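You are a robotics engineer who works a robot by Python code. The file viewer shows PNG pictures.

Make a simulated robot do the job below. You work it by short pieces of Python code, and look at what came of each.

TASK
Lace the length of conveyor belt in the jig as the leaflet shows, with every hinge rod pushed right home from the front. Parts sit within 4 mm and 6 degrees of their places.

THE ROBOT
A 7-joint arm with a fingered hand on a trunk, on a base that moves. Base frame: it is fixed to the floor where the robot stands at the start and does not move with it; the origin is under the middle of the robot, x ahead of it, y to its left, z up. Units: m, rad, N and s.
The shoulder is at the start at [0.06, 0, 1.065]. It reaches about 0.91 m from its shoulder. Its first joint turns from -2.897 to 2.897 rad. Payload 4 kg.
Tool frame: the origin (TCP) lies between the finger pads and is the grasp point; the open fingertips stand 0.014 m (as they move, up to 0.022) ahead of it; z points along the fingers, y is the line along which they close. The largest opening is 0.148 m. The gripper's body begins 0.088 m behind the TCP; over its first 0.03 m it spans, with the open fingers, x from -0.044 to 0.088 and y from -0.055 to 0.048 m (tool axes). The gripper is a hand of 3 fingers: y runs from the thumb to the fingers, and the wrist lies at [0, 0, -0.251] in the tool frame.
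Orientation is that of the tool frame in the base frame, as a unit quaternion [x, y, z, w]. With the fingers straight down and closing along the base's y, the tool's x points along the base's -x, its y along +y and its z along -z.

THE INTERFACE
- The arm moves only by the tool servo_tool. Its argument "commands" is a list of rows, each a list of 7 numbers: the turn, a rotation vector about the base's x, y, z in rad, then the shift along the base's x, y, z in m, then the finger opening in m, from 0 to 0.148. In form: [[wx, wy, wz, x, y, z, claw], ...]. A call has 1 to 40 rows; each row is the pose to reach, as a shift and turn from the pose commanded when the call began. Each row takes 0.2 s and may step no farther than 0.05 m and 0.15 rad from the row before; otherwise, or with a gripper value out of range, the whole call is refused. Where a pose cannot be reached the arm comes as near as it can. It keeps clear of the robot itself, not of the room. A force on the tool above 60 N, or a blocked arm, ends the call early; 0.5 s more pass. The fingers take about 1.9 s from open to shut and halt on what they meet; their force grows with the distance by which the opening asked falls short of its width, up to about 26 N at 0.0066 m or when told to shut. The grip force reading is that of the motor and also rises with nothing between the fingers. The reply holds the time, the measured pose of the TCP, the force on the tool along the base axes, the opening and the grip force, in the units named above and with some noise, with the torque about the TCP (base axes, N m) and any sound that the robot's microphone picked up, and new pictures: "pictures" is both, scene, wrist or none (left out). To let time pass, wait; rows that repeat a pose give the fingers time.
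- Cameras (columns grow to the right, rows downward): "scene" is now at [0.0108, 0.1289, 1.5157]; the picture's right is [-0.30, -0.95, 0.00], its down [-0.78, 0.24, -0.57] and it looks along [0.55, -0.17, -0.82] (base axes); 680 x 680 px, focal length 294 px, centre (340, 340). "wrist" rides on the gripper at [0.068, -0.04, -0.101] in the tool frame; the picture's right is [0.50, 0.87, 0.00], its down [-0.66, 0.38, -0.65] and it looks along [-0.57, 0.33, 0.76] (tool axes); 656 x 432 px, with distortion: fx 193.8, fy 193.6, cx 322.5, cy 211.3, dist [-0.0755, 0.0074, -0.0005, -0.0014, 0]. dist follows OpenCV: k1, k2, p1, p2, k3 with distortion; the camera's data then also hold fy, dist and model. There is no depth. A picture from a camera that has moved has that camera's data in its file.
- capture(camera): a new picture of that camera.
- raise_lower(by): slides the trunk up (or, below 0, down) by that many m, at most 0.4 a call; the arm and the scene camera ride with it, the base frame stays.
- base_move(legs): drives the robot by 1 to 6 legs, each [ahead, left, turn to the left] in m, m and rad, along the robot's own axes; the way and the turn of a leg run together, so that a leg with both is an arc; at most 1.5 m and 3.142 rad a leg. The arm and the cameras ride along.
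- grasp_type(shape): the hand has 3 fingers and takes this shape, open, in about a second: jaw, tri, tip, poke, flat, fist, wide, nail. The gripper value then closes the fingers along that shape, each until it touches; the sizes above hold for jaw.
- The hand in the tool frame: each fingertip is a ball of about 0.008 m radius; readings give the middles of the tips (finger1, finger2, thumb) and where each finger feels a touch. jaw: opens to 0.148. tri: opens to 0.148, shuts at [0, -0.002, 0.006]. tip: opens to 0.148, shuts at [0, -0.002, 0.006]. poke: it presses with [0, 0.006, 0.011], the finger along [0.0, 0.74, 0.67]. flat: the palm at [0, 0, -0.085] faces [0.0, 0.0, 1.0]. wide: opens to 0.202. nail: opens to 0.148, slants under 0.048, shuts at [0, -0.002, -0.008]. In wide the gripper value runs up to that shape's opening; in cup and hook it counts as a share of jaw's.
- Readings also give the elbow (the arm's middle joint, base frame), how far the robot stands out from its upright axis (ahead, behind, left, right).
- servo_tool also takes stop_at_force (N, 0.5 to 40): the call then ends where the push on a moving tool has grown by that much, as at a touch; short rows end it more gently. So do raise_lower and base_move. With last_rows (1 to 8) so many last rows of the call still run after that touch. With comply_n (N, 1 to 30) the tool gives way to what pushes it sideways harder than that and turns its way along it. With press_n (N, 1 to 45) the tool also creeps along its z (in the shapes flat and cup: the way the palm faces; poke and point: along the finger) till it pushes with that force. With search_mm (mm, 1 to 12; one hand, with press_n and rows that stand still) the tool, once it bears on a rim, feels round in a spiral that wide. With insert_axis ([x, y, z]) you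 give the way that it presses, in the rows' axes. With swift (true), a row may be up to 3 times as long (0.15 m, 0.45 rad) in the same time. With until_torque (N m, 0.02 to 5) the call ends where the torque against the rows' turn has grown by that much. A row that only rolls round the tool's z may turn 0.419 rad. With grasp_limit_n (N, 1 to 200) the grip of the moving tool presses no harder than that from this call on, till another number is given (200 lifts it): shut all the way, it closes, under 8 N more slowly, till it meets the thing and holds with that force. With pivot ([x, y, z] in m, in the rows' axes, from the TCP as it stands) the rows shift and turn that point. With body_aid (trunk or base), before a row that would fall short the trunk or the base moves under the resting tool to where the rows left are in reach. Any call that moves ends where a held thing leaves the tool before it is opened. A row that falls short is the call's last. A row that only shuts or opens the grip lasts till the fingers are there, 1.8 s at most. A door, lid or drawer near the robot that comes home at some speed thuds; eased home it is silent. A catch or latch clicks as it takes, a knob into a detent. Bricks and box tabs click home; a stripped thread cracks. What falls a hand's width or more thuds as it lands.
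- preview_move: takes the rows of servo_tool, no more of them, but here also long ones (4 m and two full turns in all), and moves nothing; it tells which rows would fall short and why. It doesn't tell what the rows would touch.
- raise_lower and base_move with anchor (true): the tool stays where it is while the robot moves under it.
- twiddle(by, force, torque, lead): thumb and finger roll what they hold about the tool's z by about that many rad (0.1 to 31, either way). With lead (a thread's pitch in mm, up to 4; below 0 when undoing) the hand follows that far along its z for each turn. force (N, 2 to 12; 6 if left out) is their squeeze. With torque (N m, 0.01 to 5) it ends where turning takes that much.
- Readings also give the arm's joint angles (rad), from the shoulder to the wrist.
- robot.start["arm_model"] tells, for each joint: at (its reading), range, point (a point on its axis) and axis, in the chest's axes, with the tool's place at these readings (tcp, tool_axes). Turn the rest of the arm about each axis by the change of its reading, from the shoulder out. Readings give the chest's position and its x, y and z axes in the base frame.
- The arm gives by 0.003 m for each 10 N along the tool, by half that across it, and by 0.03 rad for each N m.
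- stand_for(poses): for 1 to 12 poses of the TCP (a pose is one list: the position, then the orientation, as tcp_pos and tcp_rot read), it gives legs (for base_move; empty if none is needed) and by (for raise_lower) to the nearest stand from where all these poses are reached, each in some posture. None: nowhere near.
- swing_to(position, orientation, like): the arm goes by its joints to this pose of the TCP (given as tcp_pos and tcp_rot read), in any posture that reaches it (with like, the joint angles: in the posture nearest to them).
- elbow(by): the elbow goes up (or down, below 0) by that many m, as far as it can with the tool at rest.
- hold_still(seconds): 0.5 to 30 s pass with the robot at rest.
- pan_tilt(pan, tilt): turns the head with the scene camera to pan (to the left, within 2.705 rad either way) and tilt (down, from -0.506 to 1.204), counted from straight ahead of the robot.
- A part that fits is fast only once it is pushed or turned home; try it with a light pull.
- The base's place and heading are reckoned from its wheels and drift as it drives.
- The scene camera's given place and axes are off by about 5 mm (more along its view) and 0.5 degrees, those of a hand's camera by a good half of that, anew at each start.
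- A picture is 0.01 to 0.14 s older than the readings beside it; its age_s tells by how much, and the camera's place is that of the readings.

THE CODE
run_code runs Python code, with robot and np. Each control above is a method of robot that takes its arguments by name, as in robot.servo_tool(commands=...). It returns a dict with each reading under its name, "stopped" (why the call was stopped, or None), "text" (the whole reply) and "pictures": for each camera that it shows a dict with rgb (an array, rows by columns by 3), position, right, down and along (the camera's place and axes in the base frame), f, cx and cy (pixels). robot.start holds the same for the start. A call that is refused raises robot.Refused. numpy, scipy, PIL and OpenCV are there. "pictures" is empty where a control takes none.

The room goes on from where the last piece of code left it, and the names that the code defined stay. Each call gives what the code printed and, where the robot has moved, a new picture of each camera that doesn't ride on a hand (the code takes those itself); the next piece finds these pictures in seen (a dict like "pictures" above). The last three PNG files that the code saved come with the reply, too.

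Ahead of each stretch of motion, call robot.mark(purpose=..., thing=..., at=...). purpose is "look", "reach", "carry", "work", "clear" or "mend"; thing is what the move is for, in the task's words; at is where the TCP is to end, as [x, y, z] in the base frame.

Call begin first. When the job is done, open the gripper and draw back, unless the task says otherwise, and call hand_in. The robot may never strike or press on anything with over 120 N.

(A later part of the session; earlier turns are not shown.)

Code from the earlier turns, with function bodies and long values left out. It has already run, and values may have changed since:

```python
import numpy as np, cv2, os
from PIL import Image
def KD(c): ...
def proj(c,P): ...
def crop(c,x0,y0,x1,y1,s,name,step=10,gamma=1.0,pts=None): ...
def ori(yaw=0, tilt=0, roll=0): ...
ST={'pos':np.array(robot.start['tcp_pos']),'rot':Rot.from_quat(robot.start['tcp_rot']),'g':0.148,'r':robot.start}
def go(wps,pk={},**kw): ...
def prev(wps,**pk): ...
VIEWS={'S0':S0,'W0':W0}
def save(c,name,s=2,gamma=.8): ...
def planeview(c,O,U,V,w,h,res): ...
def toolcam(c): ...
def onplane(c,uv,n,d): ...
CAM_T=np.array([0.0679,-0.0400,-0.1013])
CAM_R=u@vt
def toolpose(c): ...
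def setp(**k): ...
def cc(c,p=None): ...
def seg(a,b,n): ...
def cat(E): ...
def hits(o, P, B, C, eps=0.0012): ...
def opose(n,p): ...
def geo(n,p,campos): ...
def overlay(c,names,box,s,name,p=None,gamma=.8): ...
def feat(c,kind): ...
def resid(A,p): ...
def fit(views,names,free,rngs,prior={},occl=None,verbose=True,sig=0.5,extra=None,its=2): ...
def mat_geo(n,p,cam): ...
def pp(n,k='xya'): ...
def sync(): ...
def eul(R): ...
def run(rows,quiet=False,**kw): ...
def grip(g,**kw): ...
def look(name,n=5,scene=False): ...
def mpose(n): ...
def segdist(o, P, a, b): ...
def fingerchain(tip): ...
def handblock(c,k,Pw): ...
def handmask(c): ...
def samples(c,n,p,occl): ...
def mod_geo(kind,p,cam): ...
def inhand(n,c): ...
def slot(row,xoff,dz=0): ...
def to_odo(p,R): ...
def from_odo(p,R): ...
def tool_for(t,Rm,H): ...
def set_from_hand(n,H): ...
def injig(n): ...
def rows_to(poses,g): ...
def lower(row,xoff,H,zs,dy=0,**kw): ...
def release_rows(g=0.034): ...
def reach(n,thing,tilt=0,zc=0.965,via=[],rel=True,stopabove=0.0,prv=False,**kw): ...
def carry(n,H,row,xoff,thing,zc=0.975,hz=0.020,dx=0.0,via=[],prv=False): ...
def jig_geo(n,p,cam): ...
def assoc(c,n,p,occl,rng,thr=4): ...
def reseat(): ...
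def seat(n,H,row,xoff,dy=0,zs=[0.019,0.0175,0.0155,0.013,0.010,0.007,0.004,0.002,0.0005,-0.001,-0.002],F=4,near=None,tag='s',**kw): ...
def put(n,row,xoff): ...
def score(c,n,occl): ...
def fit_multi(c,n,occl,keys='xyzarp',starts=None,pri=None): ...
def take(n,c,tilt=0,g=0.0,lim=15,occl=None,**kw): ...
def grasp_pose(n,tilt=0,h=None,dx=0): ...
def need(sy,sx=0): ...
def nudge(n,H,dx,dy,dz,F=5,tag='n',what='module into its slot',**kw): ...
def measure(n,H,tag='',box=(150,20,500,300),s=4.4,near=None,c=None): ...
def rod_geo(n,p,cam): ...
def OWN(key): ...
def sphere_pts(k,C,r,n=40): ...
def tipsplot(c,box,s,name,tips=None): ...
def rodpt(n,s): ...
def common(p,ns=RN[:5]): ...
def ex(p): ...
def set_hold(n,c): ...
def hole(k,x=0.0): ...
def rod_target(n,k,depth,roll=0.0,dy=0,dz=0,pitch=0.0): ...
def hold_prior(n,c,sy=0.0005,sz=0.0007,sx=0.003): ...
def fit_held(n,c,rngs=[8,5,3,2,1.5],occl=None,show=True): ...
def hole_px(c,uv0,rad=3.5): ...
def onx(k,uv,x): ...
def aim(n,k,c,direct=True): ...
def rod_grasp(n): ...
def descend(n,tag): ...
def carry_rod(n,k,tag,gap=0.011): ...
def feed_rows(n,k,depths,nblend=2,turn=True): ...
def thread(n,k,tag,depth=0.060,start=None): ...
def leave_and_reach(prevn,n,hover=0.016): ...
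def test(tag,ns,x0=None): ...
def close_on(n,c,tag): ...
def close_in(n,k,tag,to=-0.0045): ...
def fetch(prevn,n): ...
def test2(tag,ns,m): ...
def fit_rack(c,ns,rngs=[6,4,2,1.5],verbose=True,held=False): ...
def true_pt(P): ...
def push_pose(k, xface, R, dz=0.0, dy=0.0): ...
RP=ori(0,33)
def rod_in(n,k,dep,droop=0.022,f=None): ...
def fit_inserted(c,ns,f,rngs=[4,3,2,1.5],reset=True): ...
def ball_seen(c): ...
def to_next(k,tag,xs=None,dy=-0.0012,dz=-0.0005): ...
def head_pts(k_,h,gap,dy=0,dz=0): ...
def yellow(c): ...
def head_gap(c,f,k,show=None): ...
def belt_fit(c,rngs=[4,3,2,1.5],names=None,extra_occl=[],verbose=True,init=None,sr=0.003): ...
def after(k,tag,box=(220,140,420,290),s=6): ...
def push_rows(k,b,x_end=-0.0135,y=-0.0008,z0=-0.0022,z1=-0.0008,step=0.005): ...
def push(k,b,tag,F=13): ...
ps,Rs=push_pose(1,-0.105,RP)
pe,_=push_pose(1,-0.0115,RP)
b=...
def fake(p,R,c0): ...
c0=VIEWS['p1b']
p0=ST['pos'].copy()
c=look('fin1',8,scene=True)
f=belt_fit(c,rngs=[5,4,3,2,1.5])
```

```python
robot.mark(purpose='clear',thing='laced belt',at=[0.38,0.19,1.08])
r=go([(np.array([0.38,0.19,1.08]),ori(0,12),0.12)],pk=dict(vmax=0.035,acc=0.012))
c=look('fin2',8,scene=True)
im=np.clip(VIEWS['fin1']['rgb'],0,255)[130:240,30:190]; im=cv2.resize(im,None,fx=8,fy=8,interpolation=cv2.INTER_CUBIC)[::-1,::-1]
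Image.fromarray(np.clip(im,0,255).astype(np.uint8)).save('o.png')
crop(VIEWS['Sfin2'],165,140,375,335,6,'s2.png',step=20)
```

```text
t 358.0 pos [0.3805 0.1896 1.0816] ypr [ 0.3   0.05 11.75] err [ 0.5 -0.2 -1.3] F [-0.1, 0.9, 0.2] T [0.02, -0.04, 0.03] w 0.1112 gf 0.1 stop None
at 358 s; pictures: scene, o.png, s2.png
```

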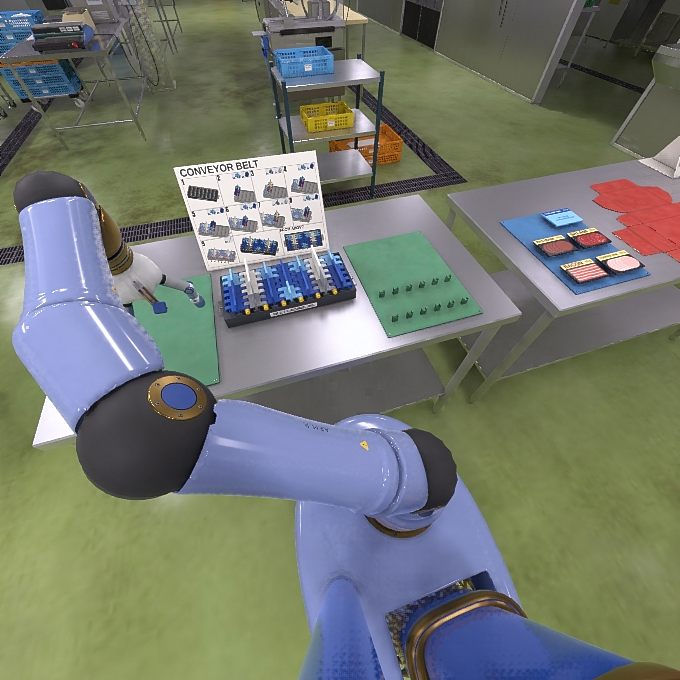

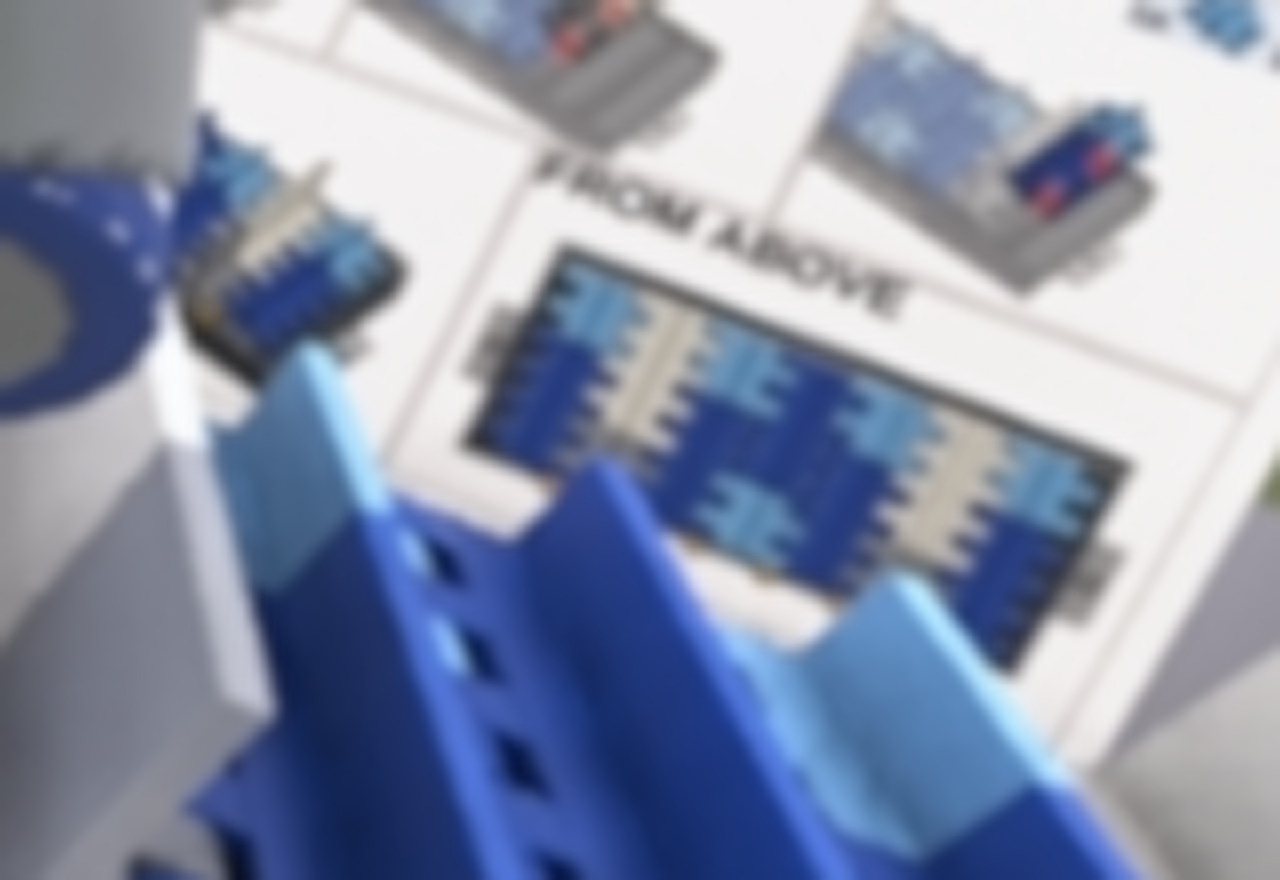

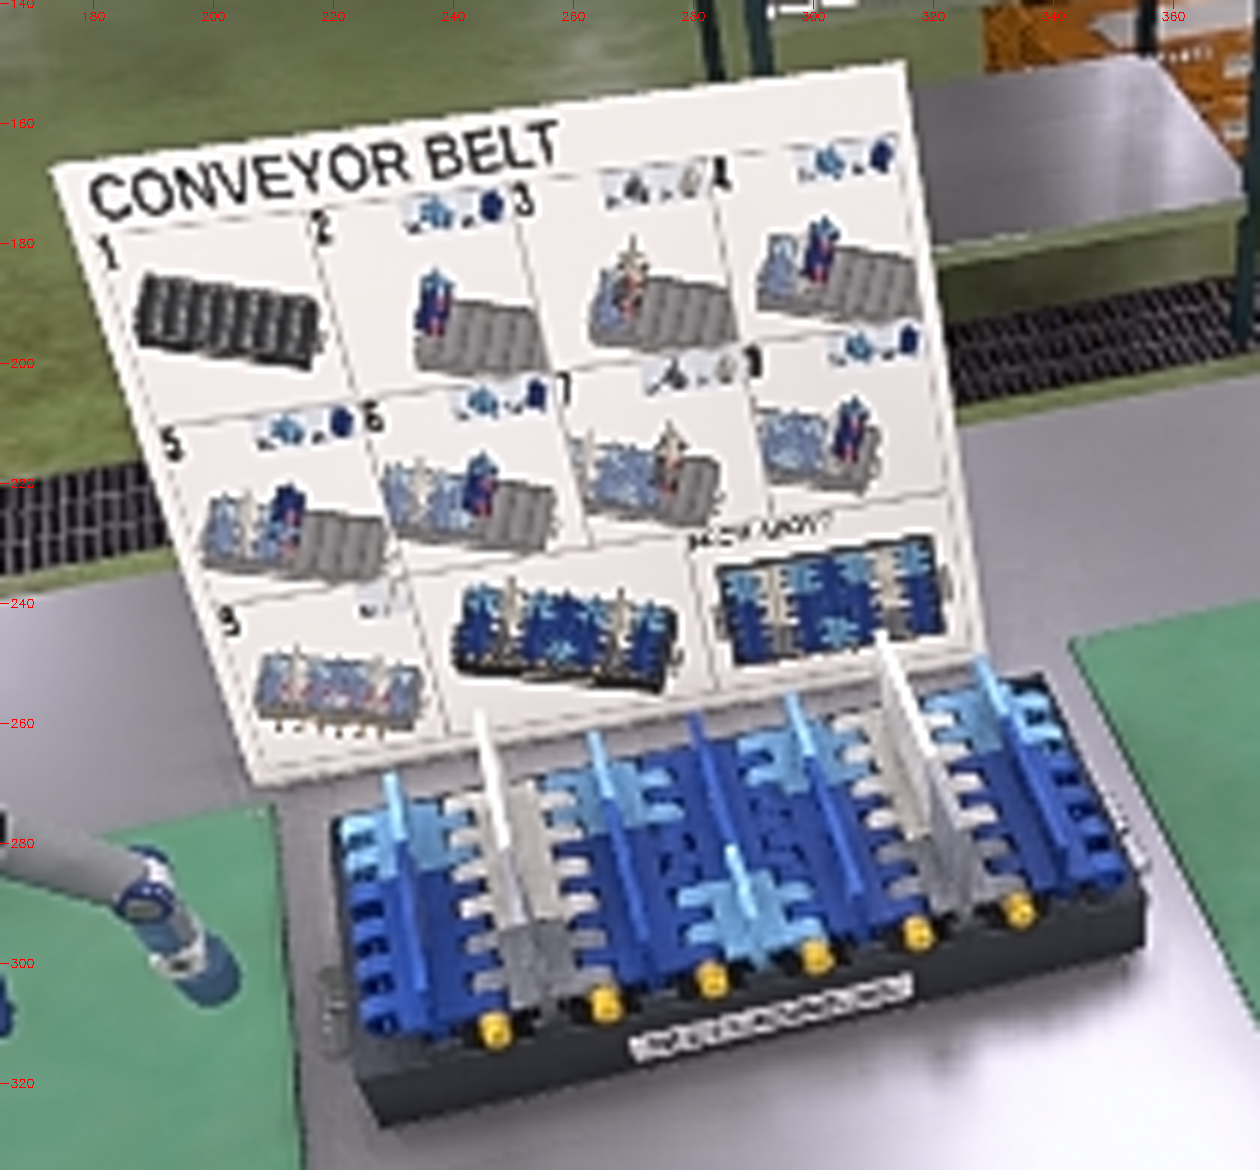

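Request:
hand_in()

```text
Handed in.
```

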